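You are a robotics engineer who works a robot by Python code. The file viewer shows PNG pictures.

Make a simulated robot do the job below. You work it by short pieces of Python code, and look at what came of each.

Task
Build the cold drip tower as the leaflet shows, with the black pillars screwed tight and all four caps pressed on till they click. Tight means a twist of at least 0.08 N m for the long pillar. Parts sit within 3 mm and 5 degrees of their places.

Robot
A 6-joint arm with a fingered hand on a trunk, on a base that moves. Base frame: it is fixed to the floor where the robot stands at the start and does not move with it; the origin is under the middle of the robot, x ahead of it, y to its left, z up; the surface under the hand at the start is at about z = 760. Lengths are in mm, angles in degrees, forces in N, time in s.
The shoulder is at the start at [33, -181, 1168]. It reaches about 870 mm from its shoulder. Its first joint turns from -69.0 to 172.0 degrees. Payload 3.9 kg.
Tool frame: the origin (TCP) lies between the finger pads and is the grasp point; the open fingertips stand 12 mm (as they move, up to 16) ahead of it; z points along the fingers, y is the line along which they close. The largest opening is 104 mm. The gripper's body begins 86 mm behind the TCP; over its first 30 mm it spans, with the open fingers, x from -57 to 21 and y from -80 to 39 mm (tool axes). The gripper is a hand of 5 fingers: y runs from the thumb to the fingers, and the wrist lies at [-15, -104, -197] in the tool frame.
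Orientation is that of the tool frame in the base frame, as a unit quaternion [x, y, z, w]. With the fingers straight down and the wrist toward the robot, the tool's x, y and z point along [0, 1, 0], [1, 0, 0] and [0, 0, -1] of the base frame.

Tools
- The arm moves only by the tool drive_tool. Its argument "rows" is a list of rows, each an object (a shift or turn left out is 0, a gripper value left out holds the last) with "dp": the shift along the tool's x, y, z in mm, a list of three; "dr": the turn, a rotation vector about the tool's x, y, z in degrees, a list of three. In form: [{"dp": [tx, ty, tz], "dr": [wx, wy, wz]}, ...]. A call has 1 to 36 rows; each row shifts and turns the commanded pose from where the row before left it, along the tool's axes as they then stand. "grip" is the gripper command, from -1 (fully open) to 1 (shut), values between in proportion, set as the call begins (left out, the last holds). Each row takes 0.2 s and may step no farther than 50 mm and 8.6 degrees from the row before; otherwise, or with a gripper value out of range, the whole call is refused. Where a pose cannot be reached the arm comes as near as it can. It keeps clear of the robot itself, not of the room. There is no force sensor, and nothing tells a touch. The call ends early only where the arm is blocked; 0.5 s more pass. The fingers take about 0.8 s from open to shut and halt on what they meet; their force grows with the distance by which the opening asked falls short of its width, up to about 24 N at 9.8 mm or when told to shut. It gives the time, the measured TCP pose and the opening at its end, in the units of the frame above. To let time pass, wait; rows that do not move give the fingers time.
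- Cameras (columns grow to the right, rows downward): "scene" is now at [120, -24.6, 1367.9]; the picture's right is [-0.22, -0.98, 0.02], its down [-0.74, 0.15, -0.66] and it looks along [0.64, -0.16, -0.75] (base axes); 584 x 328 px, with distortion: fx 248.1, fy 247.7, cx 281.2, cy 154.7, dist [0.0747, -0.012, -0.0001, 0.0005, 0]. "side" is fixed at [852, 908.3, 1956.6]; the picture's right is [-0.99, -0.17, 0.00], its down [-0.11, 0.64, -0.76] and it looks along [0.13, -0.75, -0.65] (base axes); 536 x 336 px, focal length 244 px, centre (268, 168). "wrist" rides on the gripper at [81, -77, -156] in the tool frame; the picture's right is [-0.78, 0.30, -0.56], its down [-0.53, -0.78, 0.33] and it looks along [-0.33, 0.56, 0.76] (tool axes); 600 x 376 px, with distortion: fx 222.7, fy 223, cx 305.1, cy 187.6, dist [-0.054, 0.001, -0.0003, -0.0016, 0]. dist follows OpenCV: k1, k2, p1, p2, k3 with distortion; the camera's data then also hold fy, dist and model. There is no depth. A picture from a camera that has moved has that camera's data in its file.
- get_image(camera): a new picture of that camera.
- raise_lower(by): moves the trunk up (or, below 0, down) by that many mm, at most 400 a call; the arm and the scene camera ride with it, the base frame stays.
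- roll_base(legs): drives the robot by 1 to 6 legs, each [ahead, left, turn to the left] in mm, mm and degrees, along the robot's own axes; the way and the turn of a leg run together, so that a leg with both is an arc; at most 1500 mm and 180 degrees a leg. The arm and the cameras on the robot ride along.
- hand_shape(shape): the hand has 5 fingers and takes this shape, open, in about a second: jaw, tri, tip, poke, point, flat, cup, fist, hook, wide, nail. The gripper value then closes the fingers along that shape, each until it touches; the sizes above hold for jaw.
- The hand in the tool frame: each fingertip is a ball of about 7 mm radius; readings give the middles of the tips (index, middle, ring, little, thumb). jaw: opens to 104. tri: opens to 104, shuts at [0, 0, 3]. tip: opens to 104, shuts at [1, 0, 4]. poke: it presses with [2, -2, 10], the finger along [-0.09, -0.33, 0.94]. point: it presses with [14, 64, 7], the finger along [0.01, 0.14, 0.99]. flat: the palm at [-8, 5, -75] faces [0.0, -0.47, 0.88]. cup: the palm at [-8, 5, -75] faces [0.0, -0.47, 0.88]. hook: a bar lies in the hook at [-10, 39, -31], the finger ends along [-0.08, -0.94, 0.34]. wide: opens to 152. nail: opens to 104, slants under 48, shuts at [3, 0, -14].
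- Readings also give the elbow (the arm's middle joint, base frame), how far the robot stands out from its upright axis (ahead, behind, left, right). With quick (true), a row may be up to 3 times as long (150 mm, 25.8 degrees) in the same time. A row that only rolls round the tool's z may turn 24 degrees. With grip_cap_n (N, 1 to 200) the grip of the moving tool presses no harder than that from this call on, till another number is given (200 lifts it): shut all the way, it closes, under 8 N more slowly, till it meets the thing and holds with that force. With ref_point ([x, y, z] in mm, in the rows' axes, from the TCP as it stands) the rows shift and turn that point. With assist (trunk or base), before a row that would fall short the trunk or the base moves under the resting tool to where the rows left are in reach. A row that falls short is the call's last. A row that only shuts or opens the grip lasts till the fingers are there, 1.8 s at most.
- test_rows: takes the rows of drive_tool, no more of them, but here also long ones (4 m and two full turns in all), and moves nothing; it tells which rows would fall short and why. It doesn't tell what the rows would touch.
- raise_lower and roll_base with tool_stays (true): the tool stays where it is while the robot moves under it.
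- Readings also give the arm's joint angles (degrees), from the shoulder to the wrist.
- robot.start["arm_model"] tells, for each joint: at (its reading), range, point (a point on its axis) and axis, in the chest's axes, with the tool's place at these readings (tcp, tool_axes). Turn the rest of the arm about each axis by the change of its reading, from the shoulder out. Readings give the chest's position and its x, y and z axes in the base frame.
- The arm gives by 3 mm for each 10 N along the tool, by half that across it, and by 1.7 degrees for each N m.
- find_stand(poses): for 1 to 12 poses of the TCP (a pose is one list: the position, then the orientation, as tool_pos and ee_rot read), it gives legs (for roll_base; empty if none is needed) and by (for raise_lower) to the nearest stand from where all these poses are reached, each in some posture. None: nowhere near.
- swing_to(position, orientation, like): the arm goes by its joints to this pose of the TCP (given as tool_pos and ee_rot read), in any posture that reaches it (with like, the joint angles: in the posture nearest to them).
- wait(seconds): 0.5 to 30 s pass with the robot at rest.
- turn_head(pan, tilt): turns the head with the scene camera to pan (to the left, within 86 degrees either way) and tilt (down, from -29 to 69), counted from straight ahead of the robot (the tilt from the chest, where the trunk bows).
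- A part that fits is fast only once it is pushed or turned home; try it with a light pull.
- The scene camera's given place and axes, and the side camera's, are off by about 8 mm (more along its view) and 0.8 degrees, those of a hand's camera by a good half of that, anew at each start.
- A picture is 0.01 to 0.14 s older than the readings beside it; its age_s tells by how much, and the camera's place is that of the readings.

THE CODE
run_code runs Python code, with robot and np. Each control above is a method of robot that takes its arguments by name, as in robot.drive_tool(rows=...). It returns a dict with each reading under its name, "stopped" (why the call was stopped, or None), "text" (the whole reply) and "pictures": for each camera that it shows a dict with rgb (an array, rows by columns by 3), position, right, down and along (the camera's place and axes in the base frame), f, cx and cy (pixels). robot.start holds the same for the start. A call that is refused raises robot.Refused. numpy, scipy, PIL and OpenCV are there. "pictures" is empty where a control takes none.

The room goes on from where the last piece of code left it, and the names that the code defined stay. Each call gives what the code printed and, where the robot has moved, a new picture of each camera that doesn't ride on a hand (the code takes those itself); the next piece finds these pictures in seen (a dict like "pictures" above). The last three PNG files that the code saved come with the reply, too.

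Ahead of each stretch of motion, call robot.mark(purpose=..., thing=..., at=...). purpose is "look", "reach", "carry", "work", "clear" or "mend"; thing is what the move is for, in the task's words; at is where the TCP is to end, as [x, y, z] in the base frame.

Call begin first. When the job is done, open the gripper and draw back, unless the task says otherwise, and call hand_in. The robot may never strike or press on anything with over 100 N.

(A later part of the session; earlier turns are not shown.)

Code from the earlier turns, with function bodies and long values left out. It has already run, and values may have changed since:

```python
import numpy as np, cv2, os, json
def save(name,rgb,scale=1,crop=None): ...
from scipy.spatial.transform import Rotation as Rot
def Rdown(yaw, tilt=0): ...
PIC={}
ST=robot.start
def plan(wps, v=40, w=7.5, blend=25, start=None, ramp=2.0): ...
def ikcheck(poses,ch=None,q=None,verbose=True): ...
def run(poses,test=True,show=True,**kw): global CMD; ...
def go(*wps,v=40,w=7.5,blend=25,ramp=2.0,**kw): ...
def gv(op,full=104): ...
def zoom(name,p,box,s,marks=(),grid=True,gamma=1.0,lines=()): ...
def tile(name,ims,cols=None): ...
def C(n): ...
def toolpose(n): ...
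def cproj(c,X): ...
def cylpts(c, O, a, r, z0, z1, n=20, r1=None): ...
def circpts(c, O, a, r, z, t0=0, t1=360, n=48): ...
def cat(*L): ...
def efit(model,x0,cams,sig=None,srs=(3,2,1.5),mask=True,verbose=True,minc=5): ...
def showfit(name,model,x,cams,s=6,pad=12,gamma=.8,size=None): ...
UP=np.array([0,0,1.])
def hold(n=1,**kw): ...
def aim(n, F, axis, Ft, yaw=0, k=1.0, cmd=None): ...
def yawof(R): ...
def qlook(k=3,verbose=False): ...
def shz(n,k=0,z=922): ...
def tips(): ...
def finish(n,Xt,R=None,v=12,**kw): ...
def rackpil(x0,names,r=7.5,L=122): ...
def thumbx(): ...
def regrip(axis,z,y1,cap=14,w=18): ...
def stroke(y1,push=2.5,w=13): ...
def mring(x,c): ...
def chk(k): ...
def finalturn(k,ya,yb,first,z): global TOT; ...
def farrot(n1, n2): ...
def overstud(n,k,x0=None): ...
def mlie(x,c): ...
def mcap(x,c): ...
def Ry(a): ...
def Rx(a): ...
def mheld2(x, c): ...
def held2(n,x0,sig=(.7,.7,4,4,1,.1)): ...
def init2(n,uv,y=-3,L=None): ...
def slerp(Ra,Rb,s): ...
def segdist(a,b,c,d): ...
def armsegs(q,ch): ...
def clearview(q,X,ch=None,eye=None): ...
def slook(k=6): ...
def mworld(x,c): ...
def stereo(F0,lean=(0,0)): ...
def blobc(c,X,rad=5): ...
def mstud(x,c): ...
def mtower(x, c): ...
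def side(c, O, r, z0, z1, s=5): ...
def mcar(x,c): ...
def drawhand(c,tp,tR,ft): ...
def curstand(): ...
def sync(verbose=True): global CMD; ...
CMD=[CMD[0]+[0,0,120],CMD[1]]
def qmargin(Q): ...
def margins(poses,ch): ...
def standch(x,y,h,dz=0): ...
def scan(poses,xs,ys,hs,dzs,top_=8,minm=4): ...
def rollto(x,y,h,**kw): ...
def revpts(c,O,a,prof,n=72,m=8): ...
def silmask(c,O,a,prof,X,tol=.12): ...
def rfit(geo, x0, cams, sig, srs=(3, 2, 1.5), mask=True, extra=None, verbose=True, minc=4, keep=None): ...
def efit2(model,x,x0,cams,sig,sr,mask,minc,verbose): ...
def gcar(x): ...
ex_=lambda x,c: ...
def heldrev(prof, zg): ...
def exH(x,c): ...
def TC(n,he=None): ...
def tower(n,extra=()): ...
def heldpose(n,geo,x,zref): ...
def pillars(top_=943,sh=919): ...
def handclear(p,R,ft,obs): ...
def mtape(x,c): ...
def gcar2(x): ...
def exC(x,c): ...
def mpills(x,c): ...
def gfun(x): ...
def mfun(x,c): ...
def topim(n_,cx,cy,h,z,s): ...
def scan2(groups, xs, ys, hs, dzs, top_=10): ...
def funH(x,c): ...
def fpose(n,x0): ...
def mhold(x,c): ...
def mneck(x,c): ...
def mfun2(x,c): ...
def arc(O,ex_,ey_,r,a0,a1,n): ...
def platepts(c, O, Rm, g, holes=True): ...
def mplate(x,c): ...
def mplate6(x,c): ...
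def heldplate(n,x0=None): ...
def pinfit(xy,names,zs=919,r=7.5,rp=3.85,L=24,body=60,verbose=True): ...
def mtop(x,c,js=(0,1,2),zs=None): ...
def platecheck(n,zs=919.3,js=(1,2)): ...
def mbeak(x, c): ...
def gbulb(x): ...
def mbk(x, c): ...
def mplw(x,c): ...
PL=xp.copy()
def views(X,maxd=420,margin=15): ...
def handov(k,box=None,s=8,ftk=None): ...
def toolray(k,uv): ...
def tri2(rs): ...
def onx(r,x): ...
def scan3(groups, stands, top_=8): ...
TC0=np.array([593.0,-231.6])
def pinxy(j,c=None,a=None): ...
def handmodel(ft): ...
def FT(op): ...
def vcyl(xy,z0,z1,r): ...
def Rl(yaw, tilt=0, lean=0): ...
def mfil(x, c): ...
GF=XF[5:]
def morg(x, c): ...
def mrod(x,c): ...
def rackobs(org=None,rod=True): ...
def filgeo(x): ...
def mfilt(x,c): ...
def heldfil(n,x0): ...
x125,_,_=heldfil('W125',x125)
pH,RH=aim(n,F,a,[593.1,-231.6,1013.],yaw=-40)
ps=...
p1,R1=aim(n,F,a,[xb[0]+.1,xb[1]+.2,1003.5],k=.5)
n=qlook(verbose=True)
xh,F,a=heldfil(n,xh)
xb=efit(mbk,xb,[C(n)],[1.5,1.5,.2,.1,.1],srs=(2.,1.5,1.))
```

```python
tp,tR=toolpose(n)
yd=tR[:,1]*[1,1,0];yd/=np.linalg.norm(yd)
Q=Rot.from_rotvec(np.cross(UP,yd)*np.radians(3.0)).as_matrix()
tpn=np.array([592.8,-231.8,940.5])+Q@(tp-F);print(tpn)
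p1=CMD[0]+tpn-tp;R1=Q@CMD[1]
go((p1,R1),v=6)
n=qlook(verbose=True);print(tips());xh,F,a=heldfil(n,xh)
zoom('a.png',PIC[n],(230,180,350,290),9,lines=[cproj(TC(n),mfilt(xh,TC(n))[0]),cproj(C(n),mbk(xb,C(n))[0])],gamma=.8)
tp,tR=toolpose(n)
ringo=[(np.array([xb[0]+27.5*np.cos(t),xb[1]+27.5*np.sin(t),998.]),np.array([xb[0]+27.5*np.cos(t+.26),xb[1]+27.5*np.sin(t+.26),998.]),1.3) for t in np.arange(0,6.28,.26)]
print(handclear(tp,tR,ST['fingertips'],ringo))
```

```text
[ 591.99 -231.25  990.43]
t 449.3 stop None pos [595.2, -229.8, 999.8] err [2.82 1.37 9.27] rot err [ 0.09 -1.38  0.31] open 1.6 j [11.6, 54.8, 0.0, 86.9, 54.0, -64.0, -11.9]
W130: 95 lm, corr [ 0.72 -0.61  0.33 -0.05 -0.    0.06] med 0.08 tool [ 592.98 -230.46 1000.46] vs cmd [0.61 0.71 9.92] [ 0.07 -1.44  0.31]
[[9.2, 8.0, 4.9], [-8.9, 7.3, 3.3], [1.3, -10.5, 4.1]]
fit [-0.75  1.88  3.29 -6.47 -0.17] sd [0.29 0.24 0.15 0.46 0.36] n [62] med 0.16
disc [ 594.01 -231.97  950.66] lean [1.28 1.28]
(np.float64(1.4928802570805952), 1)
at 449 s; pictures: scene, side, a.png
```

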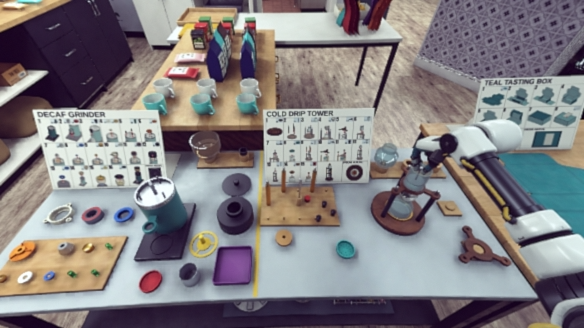

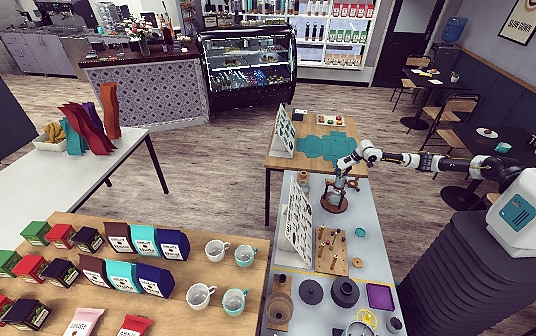

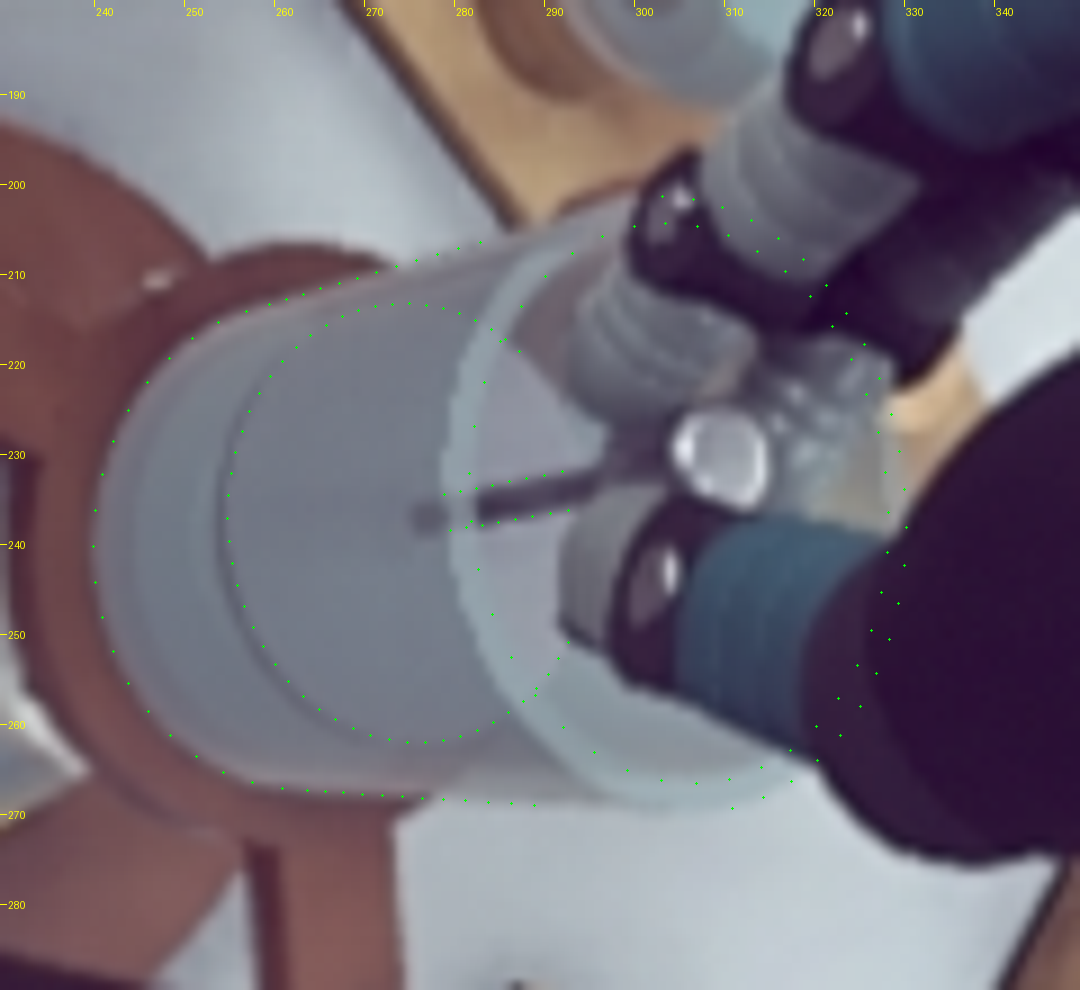

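```python
print(ST['text'][:1500])
keep=[CMD[0].copy(),CMD[1].copy()];sync();CMD=keep
xb2=efit(mbk,xb,[C(n)],[1.5,1.5,.5,1,1],srs=(2.,1.5,1.))
xp=efit(mplw,PL,[C(n)],[2,2,1,1],srs=(2,1.5,1.))
s_=slook()
save('b.png',PIC[n]['rgb'],2)
tile('a.png',[zoom(None,PIC[s_],(385,125,465,235),9,gamma=.7),zoom(None,seen['side'],(315,140,385,220),12,gamma=.7)])
```

```text
time: 449.3
tool_pos: [595.2, -229.8, 999.8]
ee_rot: [0.57, 0.819, -0.049, 0.042]
opening: 1.6
shape: tri
fingertips: [[9.2, 8.0, 4.9], [-8.9, 7.3, 3.3], [-24.3, -4.4, -63.7], [-36.6, -5.8, -68.8], [1.3, -10.5, 4.1]]
joint angles: [11.6, 54.8, 0.0, 86.9, 54.0, -64.0, -11.9]
elbow: [189.4, -226.4, 1168.2]
joints allow a turn about the tool's z of: [150.0, -60.0]
trunk travel left (down, up): [-451.0, 6.0]
robot x, y, heading: [8.6, 196.3, 13.2]
stands out: [524.0, 307.0, 297.0, 599.0]
chest position: [-21.6, 188.6, 1347.7]
chest axes: [[0.973, 0.2306, 0.0013], [-0.2306, 0.973, 0.0019], [-0.0008, -0.0021, 1.0]]
head pan, tilt: [-12.7, 43.8]
cmd [ 593.23 -231.45  990.51] yaw 19.93 vs mine [ 0.85 -0.28 -0.02] [-0.01  0.03  0.01] vs reading [-1.97 -1.65 -9.29] [-0.1   1.41 -0.3 ]
fit [ 592.82 -232.27  999.8     0.55   -0.43] sd [0.33 0.17 0.44 0.23 0.14] n [41] med 0.08
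fit [ 592.81 -231.43  928.84   -6.97] sd [0.15 0.11 0.39 0.08] n [59] med 0.14
at 449 s; pictures: scene, side, b.png, a.png
```

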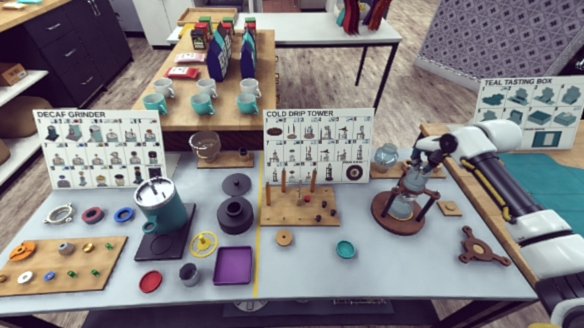

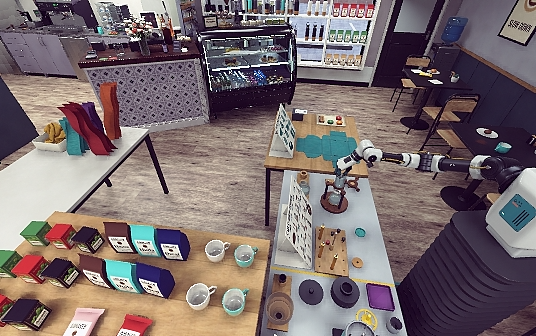

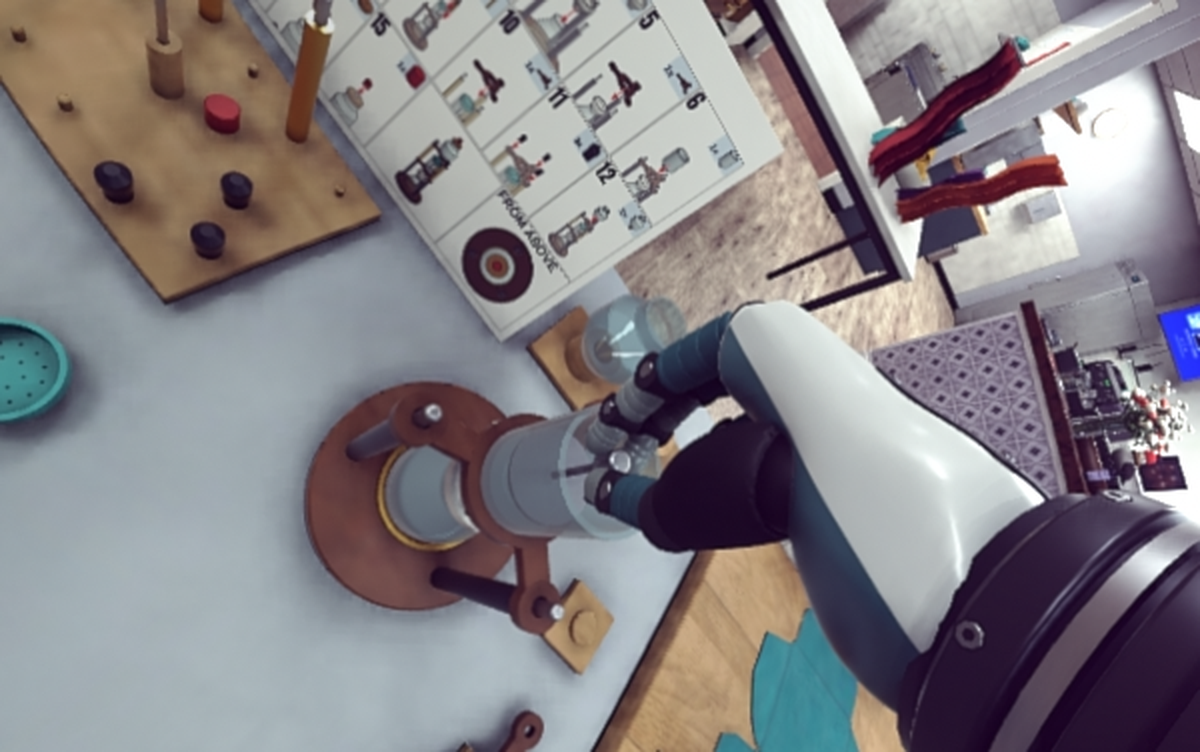

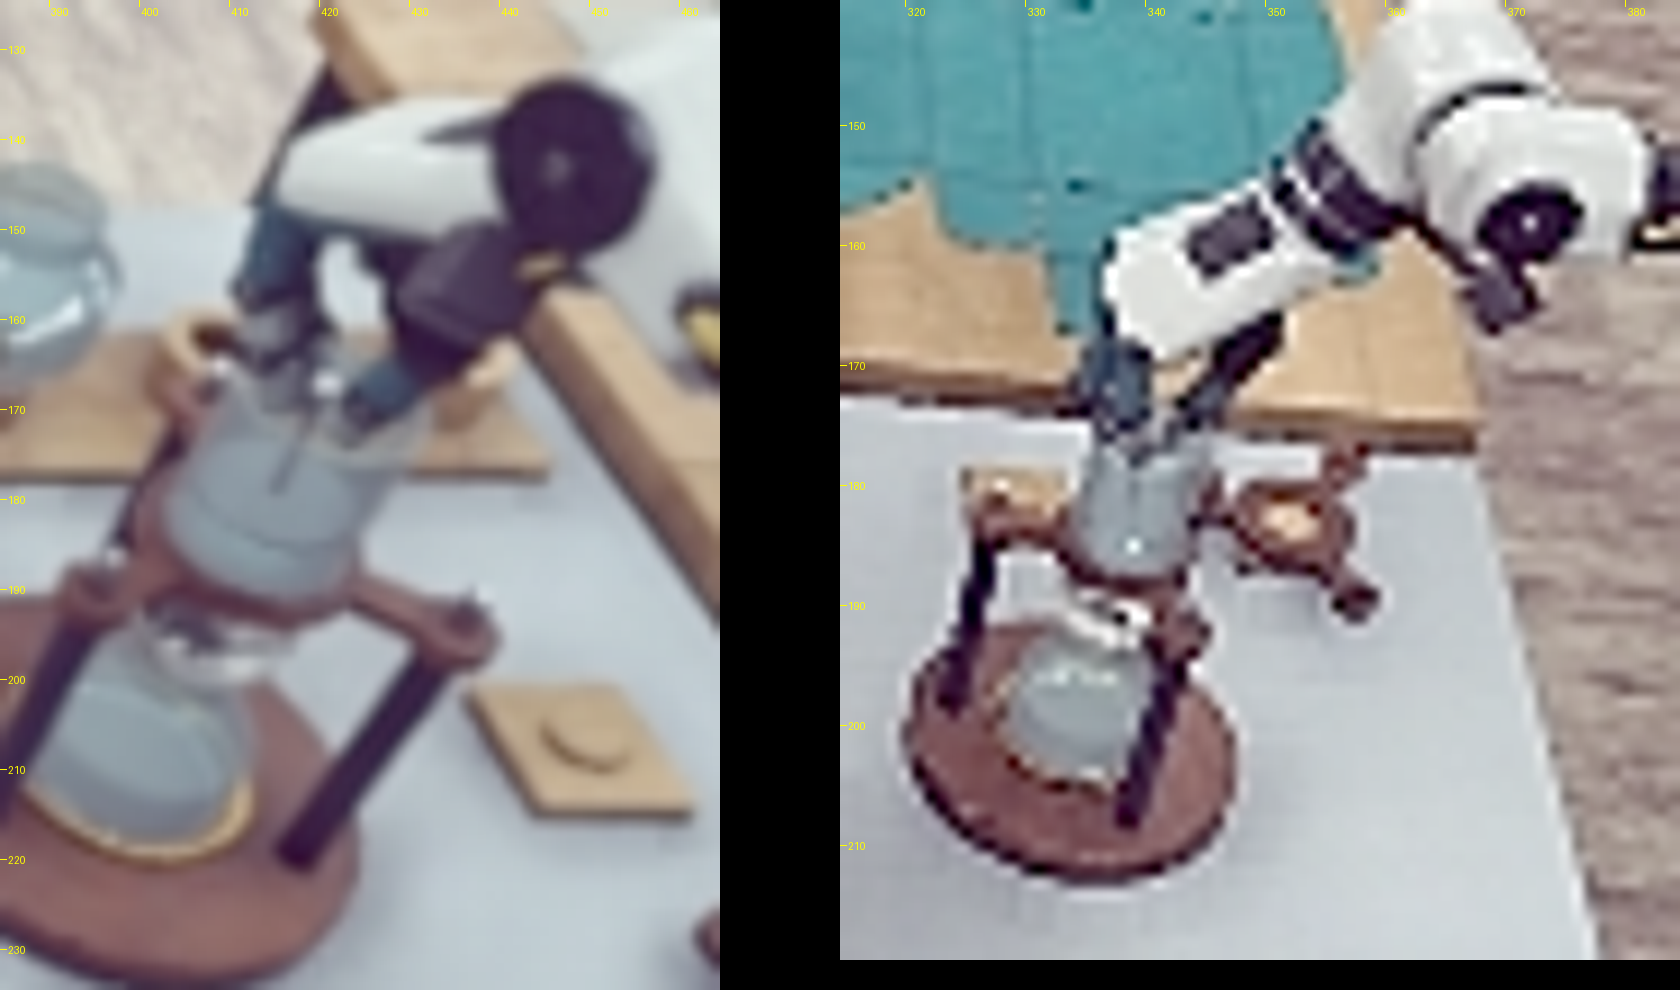

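```python
robot.mark(purpose='mend',thing='filter',at=[589.5,-233.5,994])
xd=tR[:,0]*[1,1,0];xd/=np.linalg.norm(xd)
Q=Rot.from_rotvec(np.cross(UP,yd)*np.radians(-3.0)+np.cross(UP,xd)*np.radians(-2.0)).as_matrix()
R1=Q@CMD[1];pa=np.array([589.8,-233.3,1002.]);
go((pa,R1),v=5)
n=qlook(verbose=True);print(tips());xh,F,a=heldfil(n,xh);tp,tR=toolpose(n)
print([round(segdist(tp+tR@a_,tp+tR@b_,c_,d_)-r_-r2,1) for i,(a_,b_,r_) in enumerate(handmodel(ST['fingertips'])) if i in(1,4,12) for c_,d_,r2 in [min(ringo,key=lambda o:segdist(tp+tR@a_,tp+tR@b_,o[0],o[1]))]])
```

```text
t 450.5 stop None pos [590.2, -233.4, 1001.7] err [ 0.4 -0.1 -0.3] rot err [-0.18  0.27 -0.02] open 1.6 j [8.3, 58.6, 0.0, 88.2, 59.4, -60.7, -10.2]
W131: 104 lm, corr [ 0.66  0.18 -0.32  0.02 -0.01  0.07] med 0.06 tool [ 589.46 -234.44 1002.47] vs cmd [-0.34 -1.14  0.47] [-0.28  0.4   0.13]
[[9.2, 8.0, 4.9], [-8.4, 8.8, 3.5], [-0.4, -9.9, 3.8]]
fit [-0.8   2.27  3.33 -6.94 -1.04] sd [0.27 0.23 0.15 0.43 0.34] n [59] med 0.12
disc [ 591.64 -233.05  952.62] lean [ 0.35 -2.01]
[np.float64(7.3), np.float64(6.1), np.float64(3.6)]
at 451 s; pictures: scene, side
```

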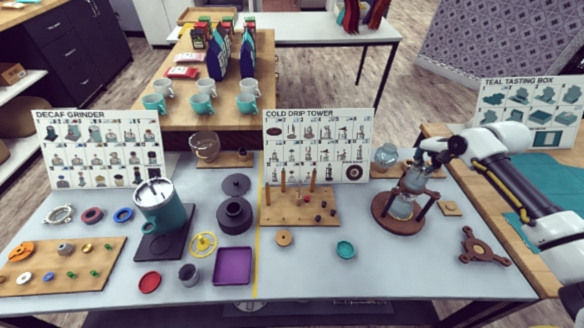

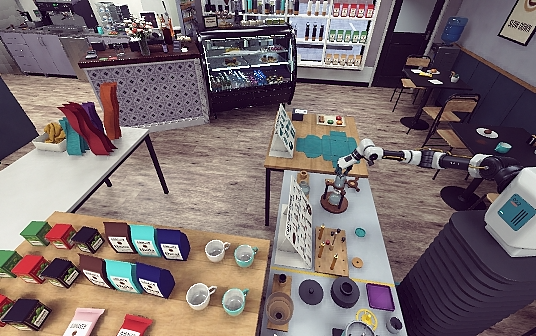

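```python
def rimclear(n):
    tp,tR=toolpose(n)
    return [round(min(segdist(tp+tR@a_,tp+tR@b_,c_,d_)-r_-r2 for c_,d_,r2 in ringo),1) for i,(a_,b_,r_) in enumerate(handmodel(ST['fingertips'])) if i in(1,4,12)]
robot.mark(purpose='carry',thing='filter',at=[590.3,-233.2,996])
go((CMD[0]+[.8,.5,-6],CMD[1]),v=3)
n=qlook(verbose=True);print(tips());xh,F,a=heldfil(n,xh);print(rimclear(n))
zoom('a.png',PIC[n],(230,180,350,290),9,lines=[cproj(TC(n),mfilt(xh,TC(n))[0]),cproj(C(n),mbk(xb,C(n))[0])],gamma=.8)
```

```text
t 451.6 stop None pos [591.0, -232.2, 996.3] err [0.4 0.6 0.3] rot err [-0.19 -0.14 -0.01] open 1.6 j [8.2, 57.9, 0.0, 87.8, 58.9, -59.8, -10.6]
W132: 97 lm, corr [ 0.17 -0.36  0.15  0.04 -0.    0.04] med 0.06 tool [ 590.22 -233.06  997.36] vs cmd [-0.38 -0.26  1.36] [-0.19 -0.17  0.11]
[[9.2, 8.0, 4.9], [-8.4, 8.8, 3.5], [0.2, -8.6, 4.6]]
fit [-0.84  2.43  3.31 -6.59 -0.35] sd [0.29 0.26 0.15 0.47 0.41] n [56] med 0.12
disc [ 592.63 -232.03  947.56] lean [ 0.31 -1.54]
[np.float64(3.9), np.float64(2.9), np.float64(3.5)]
at 452 s; pictures: scene, side, a.png
```

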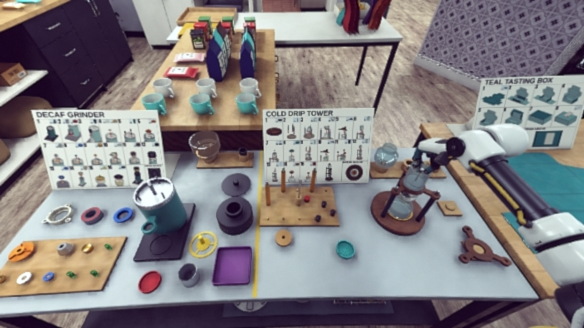

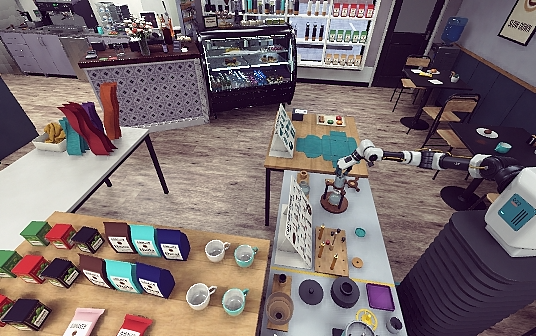

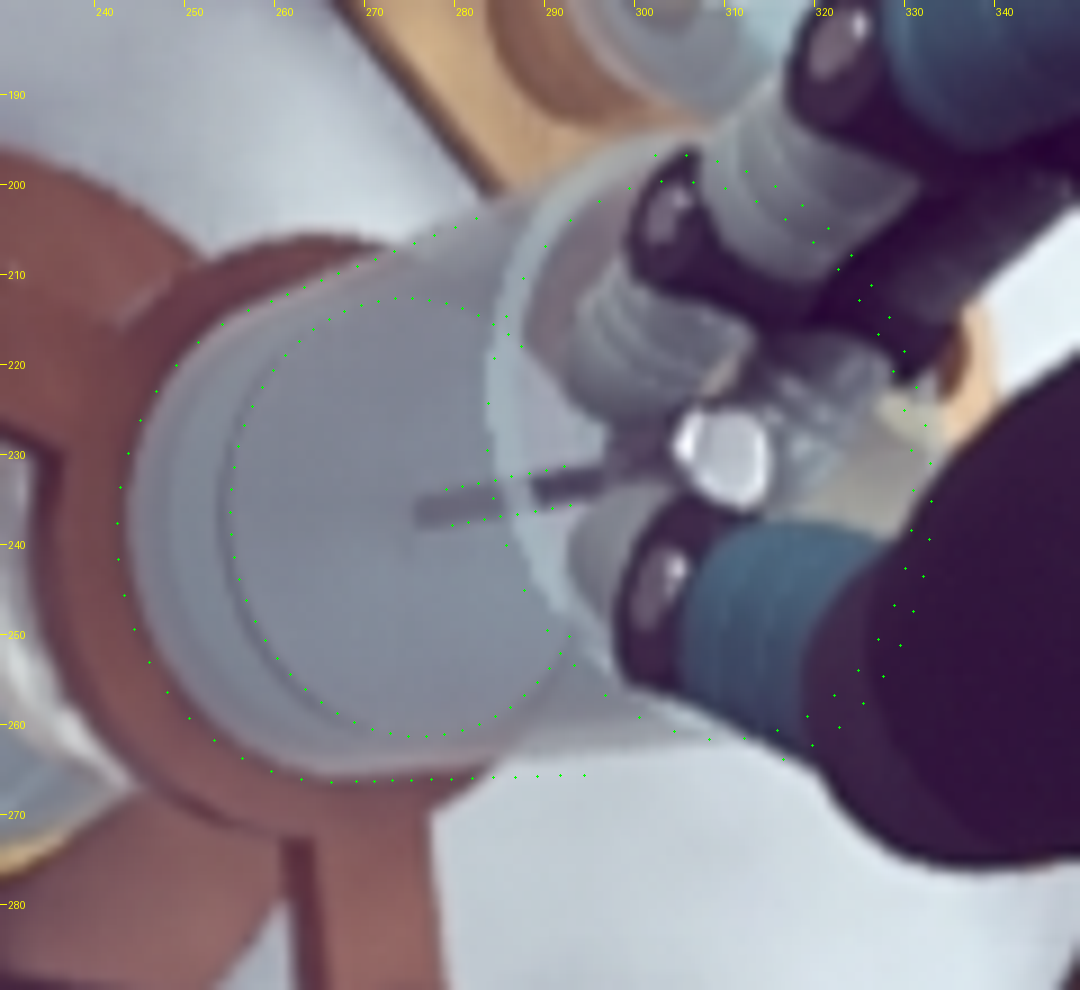

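```python
x0=np.r_[xb[:2]+3*yd[:2],xb[2],np.degrees(3/70)*yd[:2]]
xb2=efit(mbk,x0,[C(n)],[2,2,1,3,3],srs=(2.5,1.5,1.))
x131=efit(mbk,xb,[C('W131')],[2,2,1,3,3],srs=(2.5,1.5,1.))
tile('a.png',[zoom(None,PIC[k],(230,180,350,290),8,lines=[cproj(C(k),mbk(x,C(k))[0])],gamma=.8) for k,x in[('W131',x131),(n,xb2)]])
```

```text
fit [ 596.24 -231.88 1000.11    2.46   -0.11] sd [0.53 0.23 0.8  0.28 0.16] n [38] med 0.07
fit [ 592.77 -232.4  1000.06    0.3    -0.37] sd [0.47 0.2  0.75 0.24 0.14] n [42] med 0.05
at 452 s; pictures: a.png
```

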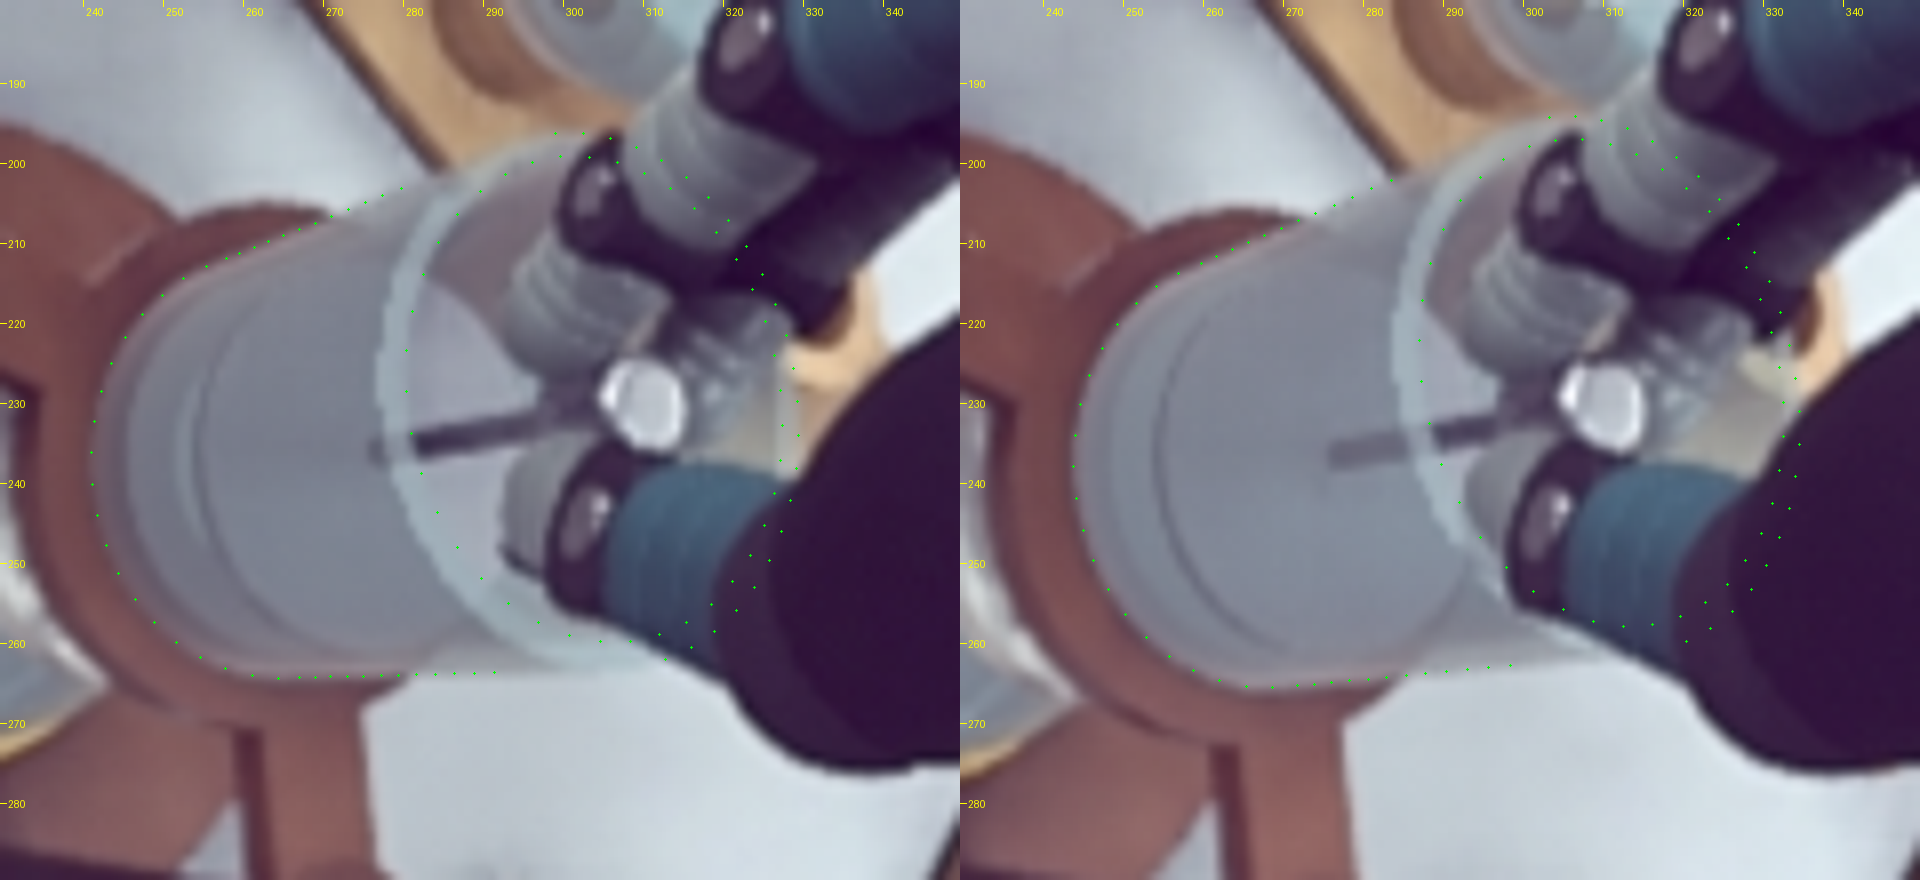

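```python
go((CMD[0]+[-1.0,-.3,4.0],CMD[1]),v=3)
robot.mark(purpose='clear',thing='filter',at=[589.5,-233.5,1040])
hold(2,grip=gv(7))
print(tips())
n=qlook(verbose=True)
xb2=efit(mbk,xb2,[C(n)],[3,3,1,3,3],srs=(3,1.5,1.))
zoom('a.png',PIC[n],(230,180,350,290),9,lines=[cproj(C(n),mbk(xb2,C(n))[0])],gamma=.8)
```

```text
t 452.7 stop None pos [590.9, -232.2, 998.5] err [ 1.3  0.9 -1.5] rot err [-0.19 -0.14 -0.01] open 1.6 j [7.8, 58.4, 0.0, 88.2, 59.2, -59.7, -10.2]
t 454.1 stop None pos [590.0, -232.7, 999.1] err [ 0.4  0.4 -0.9] rot err [-0.19 -0.13  0.15] open 5.2 j [7.7, 58.6, 0.0, 88.3, 59.4, -59.6, -10.1]
[[9.2, 10.8, 3.9], [-8.5, 11.0, 3.8], [0.2, -11.8, 3.9]]
W133: 104 lm, corr [-0.17 -0.05  1.04 -0.02  0.02  0.08] med 0.06 tool [ 588.97 -233.57  999.88] vs cmd [-0.63 -0.47 -0.12] [-0.17 -0.2   0.14]
fit [ 593.84 -232.35  999.94    0.38   -0.36] sd [0.54 0.22 0.8  0.28 0.15] n [37] med 0.05
at 454 s; pictures: scene, side, a.png
```

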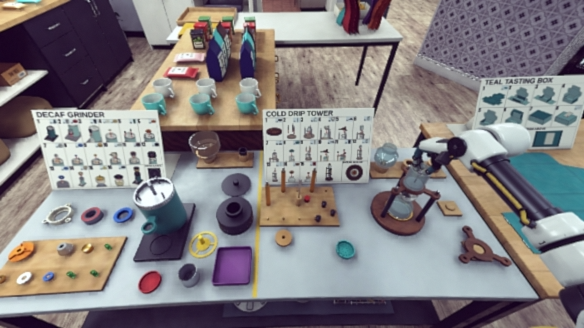

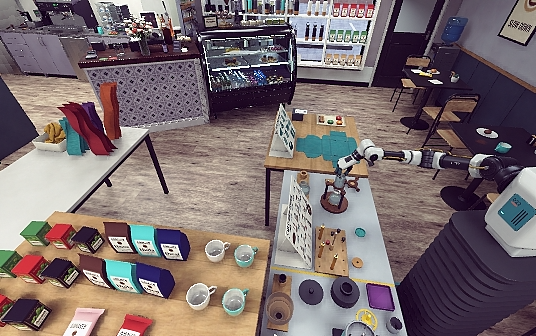

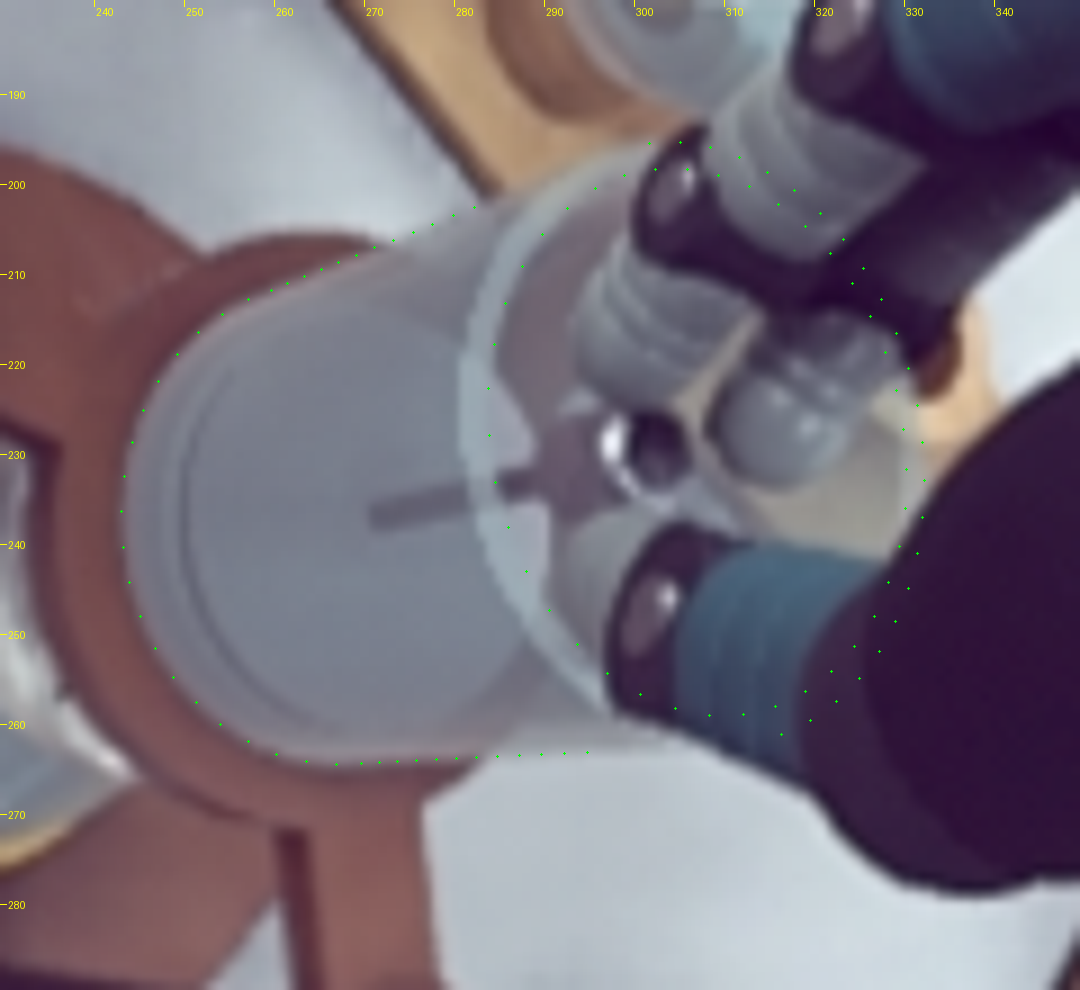

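```python
def mfil2(x,c):
    a=np.array([np.radians(x[3]),np.radians(x[4]),1.]);a/=np.linalg.norm(a);O=np.array(x[:3])
    return cat(circpts(c,O,a,24.55,0,-80,80,24),cylpts(c,O,a,2,4,22,8),circpts(c,O,a,5.9,40.3,-60,60,5),circpts(c,O,a,5.2,52,150,260,5))
xf=efit(mfil2,[593,-232,937.5,0,0],[C(n)],[1.5,1.5,3,2,2],srs=(2.5,1.5,1.),mask=False,minc=2)
zoom('b.png',PIC[n],(230,180,350,290),9,lines=[cproj(C(n),mfil2(xf,C(n))[0])],gamma=.8)
tile('a.png',[side(C(k),(459,-19.5),40,735,800,6) for k in ['W70','W108','W109','W113','W116','W107','W122','W130']],4)
```

```text
fit [ 593.23 -232.68  937.8    -0.26   -0.31] sd [0.54 0.32 1.6  0.74 0.53] n [47] med 0.14
at 454 s; pictures: b.png, a.png
```

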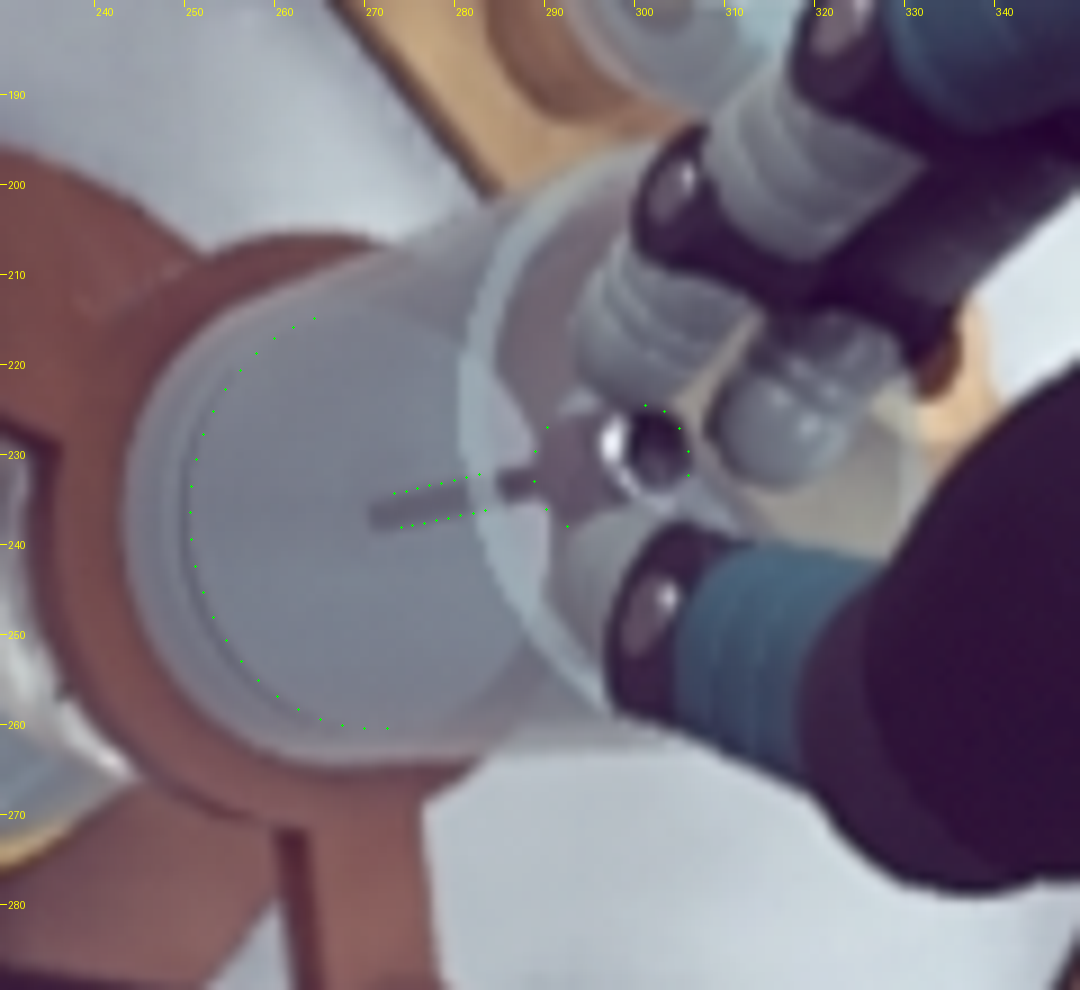

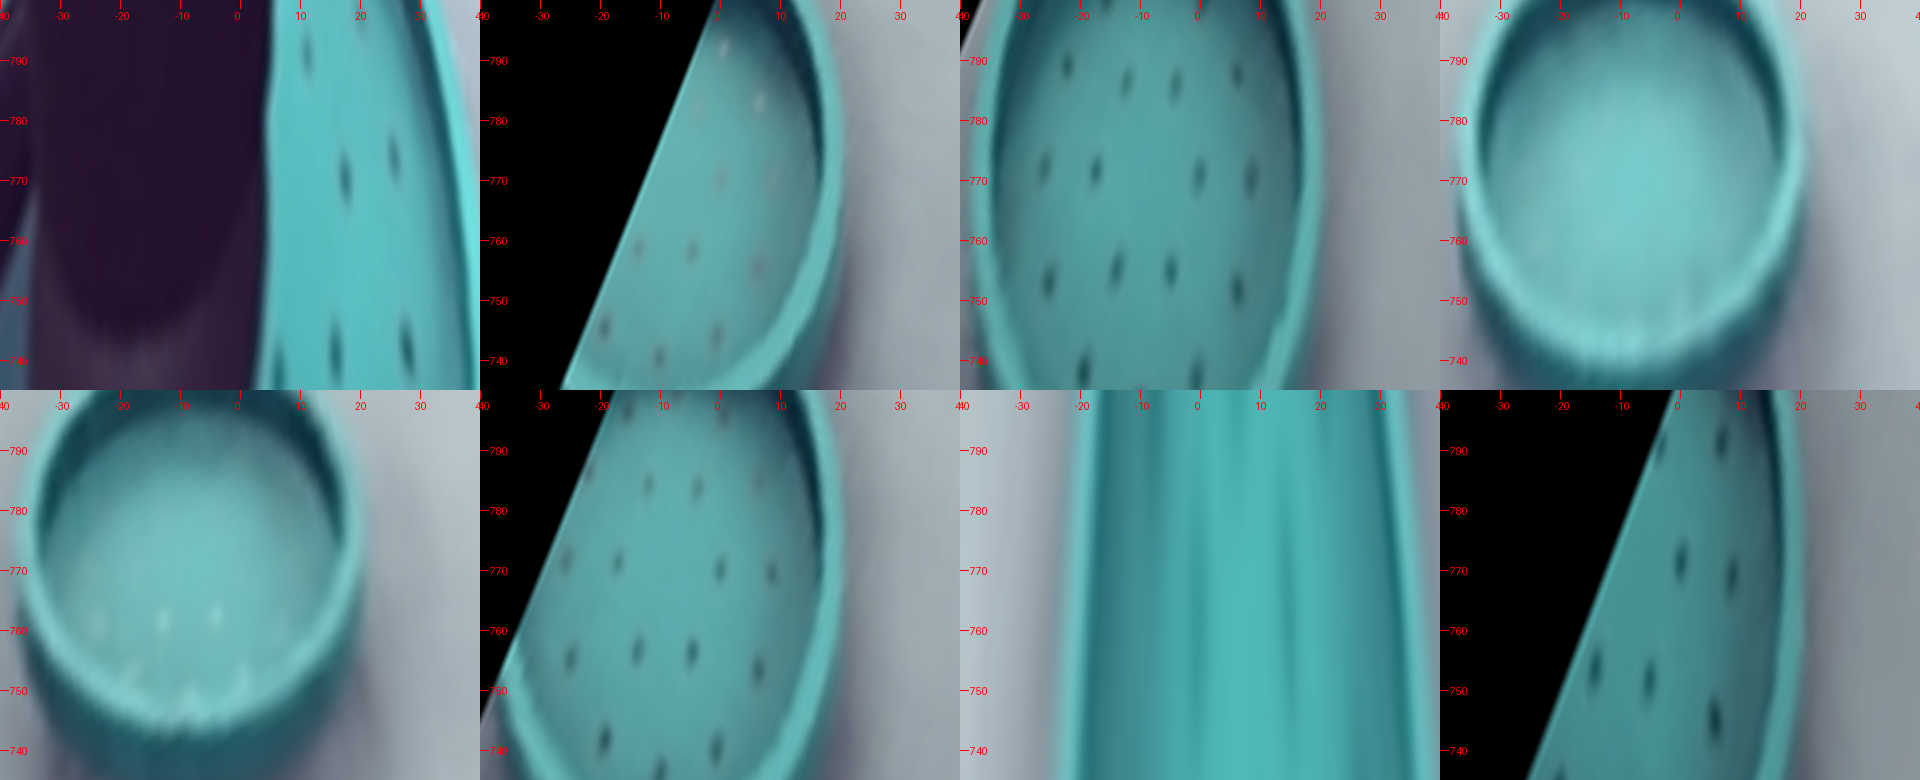

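```python
def mstr(x,c): # x,y,ztop,rout,rin,zfloor,zbot
    O=[x[0],x[1],0]
    return cat(circpts(c,O,UP,x[3],x[2],0,360,48),circpts(c,O,UP,x[4],x[2],0,360,48),circpts(c,O,UP,x[4],x[5],130,230,12),circpts(c,O,UP,x[3],x[6],-45,45,10))
names=['W109','W113','W116','W107','W122','W119']
XS=efit(mstr,[451,-22,779,29,26,770,767],[C(k) for k in names],[4,4,3,1,1,3,3],srs=(4,2.5,1.5,1.))
showfit('a.png',mstr,XS,[C(k) for k in names],size=600)
tile('b.png',[side(C(k),XS[:2],45,725,815,6) for k in ['S17','S19',s_,'W116']],4)
```

```text
fit [450.77 -21.53 778.67  27.33  27.29 779.   767.28] sd [0.04 0.06 0.11 0.04 0.04 0.16 0.2 ] n [108, 115, 113, 73, 93, 118] med 0.22
at 454 s; pictures: a.png
```

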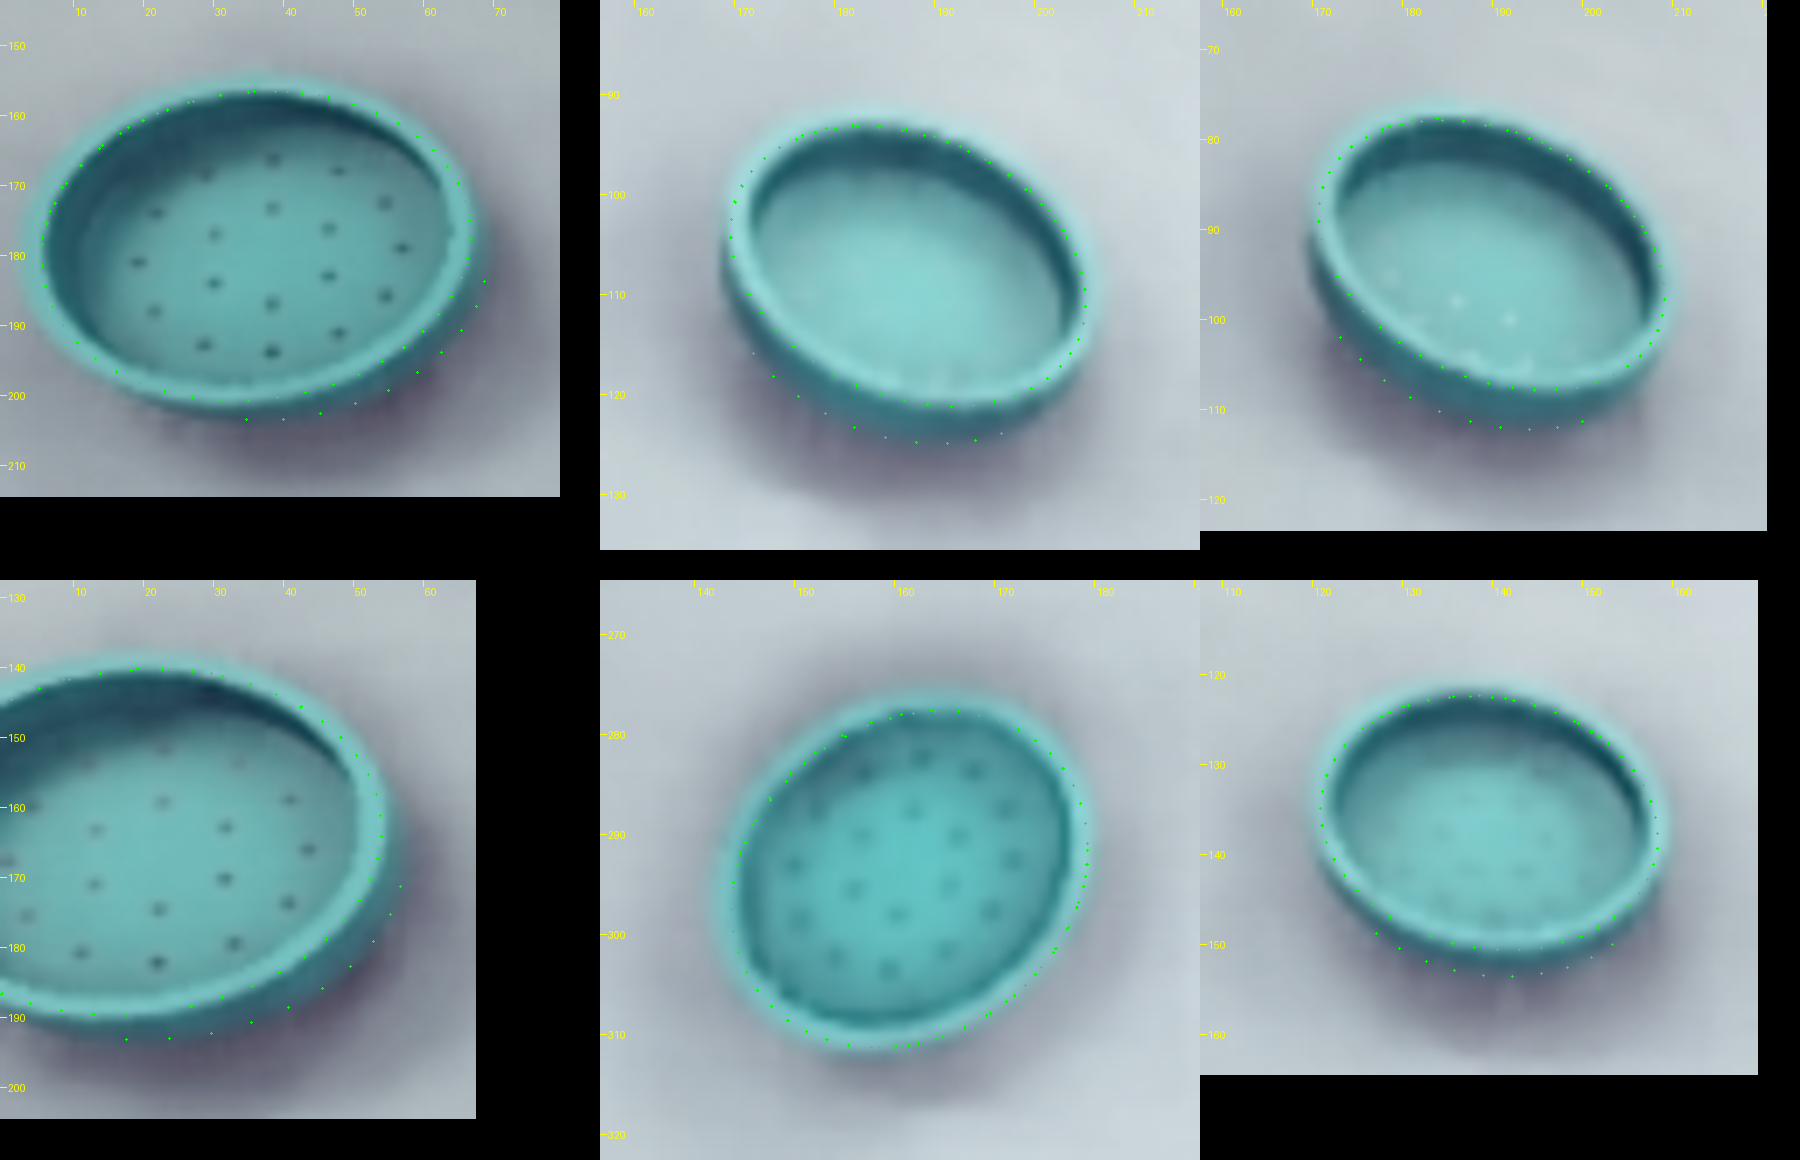

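```python
def mstr(x,c): # rim centre x,y,z, lean x,y
    a=np.array([np.radians(x[3]),np.radians(x[4]),1.]);a/=np.linalg.norm(a);O=np.array(x[:3]);g=x[5:] if len(x)>5 else GS
    return cat(circpts(c,O,a,g[0],0,-65,65,20),circpts(c,O,a,g[1],0,105,255,24),circpts(c,O,a,g[0],-g[2],-50,50,12))
XS=efit(mstr,[450.7,-21.6,779,0,0,28.8,26,10],[C(k) for k in names],[2,2,2,.05,.05,.5,.5,2],srs=(1.5,1.2,1.));GS=XS[5:]
p0=CMD[0].copy()
go((p0+[0,0,24],CMD[1]),v=12,ramp=1)
robot.mark(purpose='reach',thing='teal strainer',at=[*XS[:2].round(1),777.5])
Rs=Rdown(40)
ps=plan([(p0+[-10,15,50],slerp(CMD[1],Rs,.15) if False else CMD[1]),([510,-110,1000],Rdown(30)),([455,-28,880],Rs),([XS[0],XS[1],802],Rs)],v=38,blend=25);ikcheck(ps)
tow=pillars(945)+[vcyl(TC0,930,1000,29)]
print([round(handclear(p,R,FT(78),tow)[0]) for p,R in ps])
run(ps,grip=gv(76))
n=qlook(verbose=True)
xs=efit(mstr,XS[:5],[C(n)],[2,2,.3,.1,.1],srs=(2,1.2,1.))
showfit('a.png',mstr,xs,[C(n)],size=700,pad=30);save('b.png',PIC[n]['rgb'],2)
```

```text
fit [450.7  -21.86 780.93   0.01  -0.02  28.05  26.16  11.49] sd [0.05 0.09 0.22 0.05 0.05 0.06 0.09 0.18] n [56, 56, 55, 43, 52, 56] med 0.16
t 455.2 stop None pos [590.9, -233.3, 1023.0] err [ 1.3 -0.2 -1. ] rot err [-0.19 -0.13  0.15] open 7.9 j [7.8, 61.6, 0.0, 90.3, 61.4, -60.8, -8.1]
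ik worst 0.04 margin 29.0 end [-10.  26. 100.  41. -55. -28.]
[25, 32, 43, 63, 78, 86, 87, 101, 117, 121, 122, 124]
t 458.6 stop None pos [452.2, -22.1, 802.1] err [ 1.5  -0.24  0.1 ] rot err [ 0.31 -0.15 -0.05] open 75.7 j [-10.2, 25.8, 0.0, 100.2, 41.4, -55.0, -27.3]
W134: 90 lm, corr [ 0.73  0.07 -0.59 -0.01  0.12 -0.01] med 0.07 tool [451.1  -22.98 802.55] vs cmd [ 0.4  -1.12  0.55] [ 0.2  -0.05 -0.02]
fit [451.27 -21.73 780.92   0.02  -0.02] sd [0.2  0.14 0.3  0.1  0.1 ] n [20] med 0.24
at 459 s; pictures: scene, side, a.png, b.png
```

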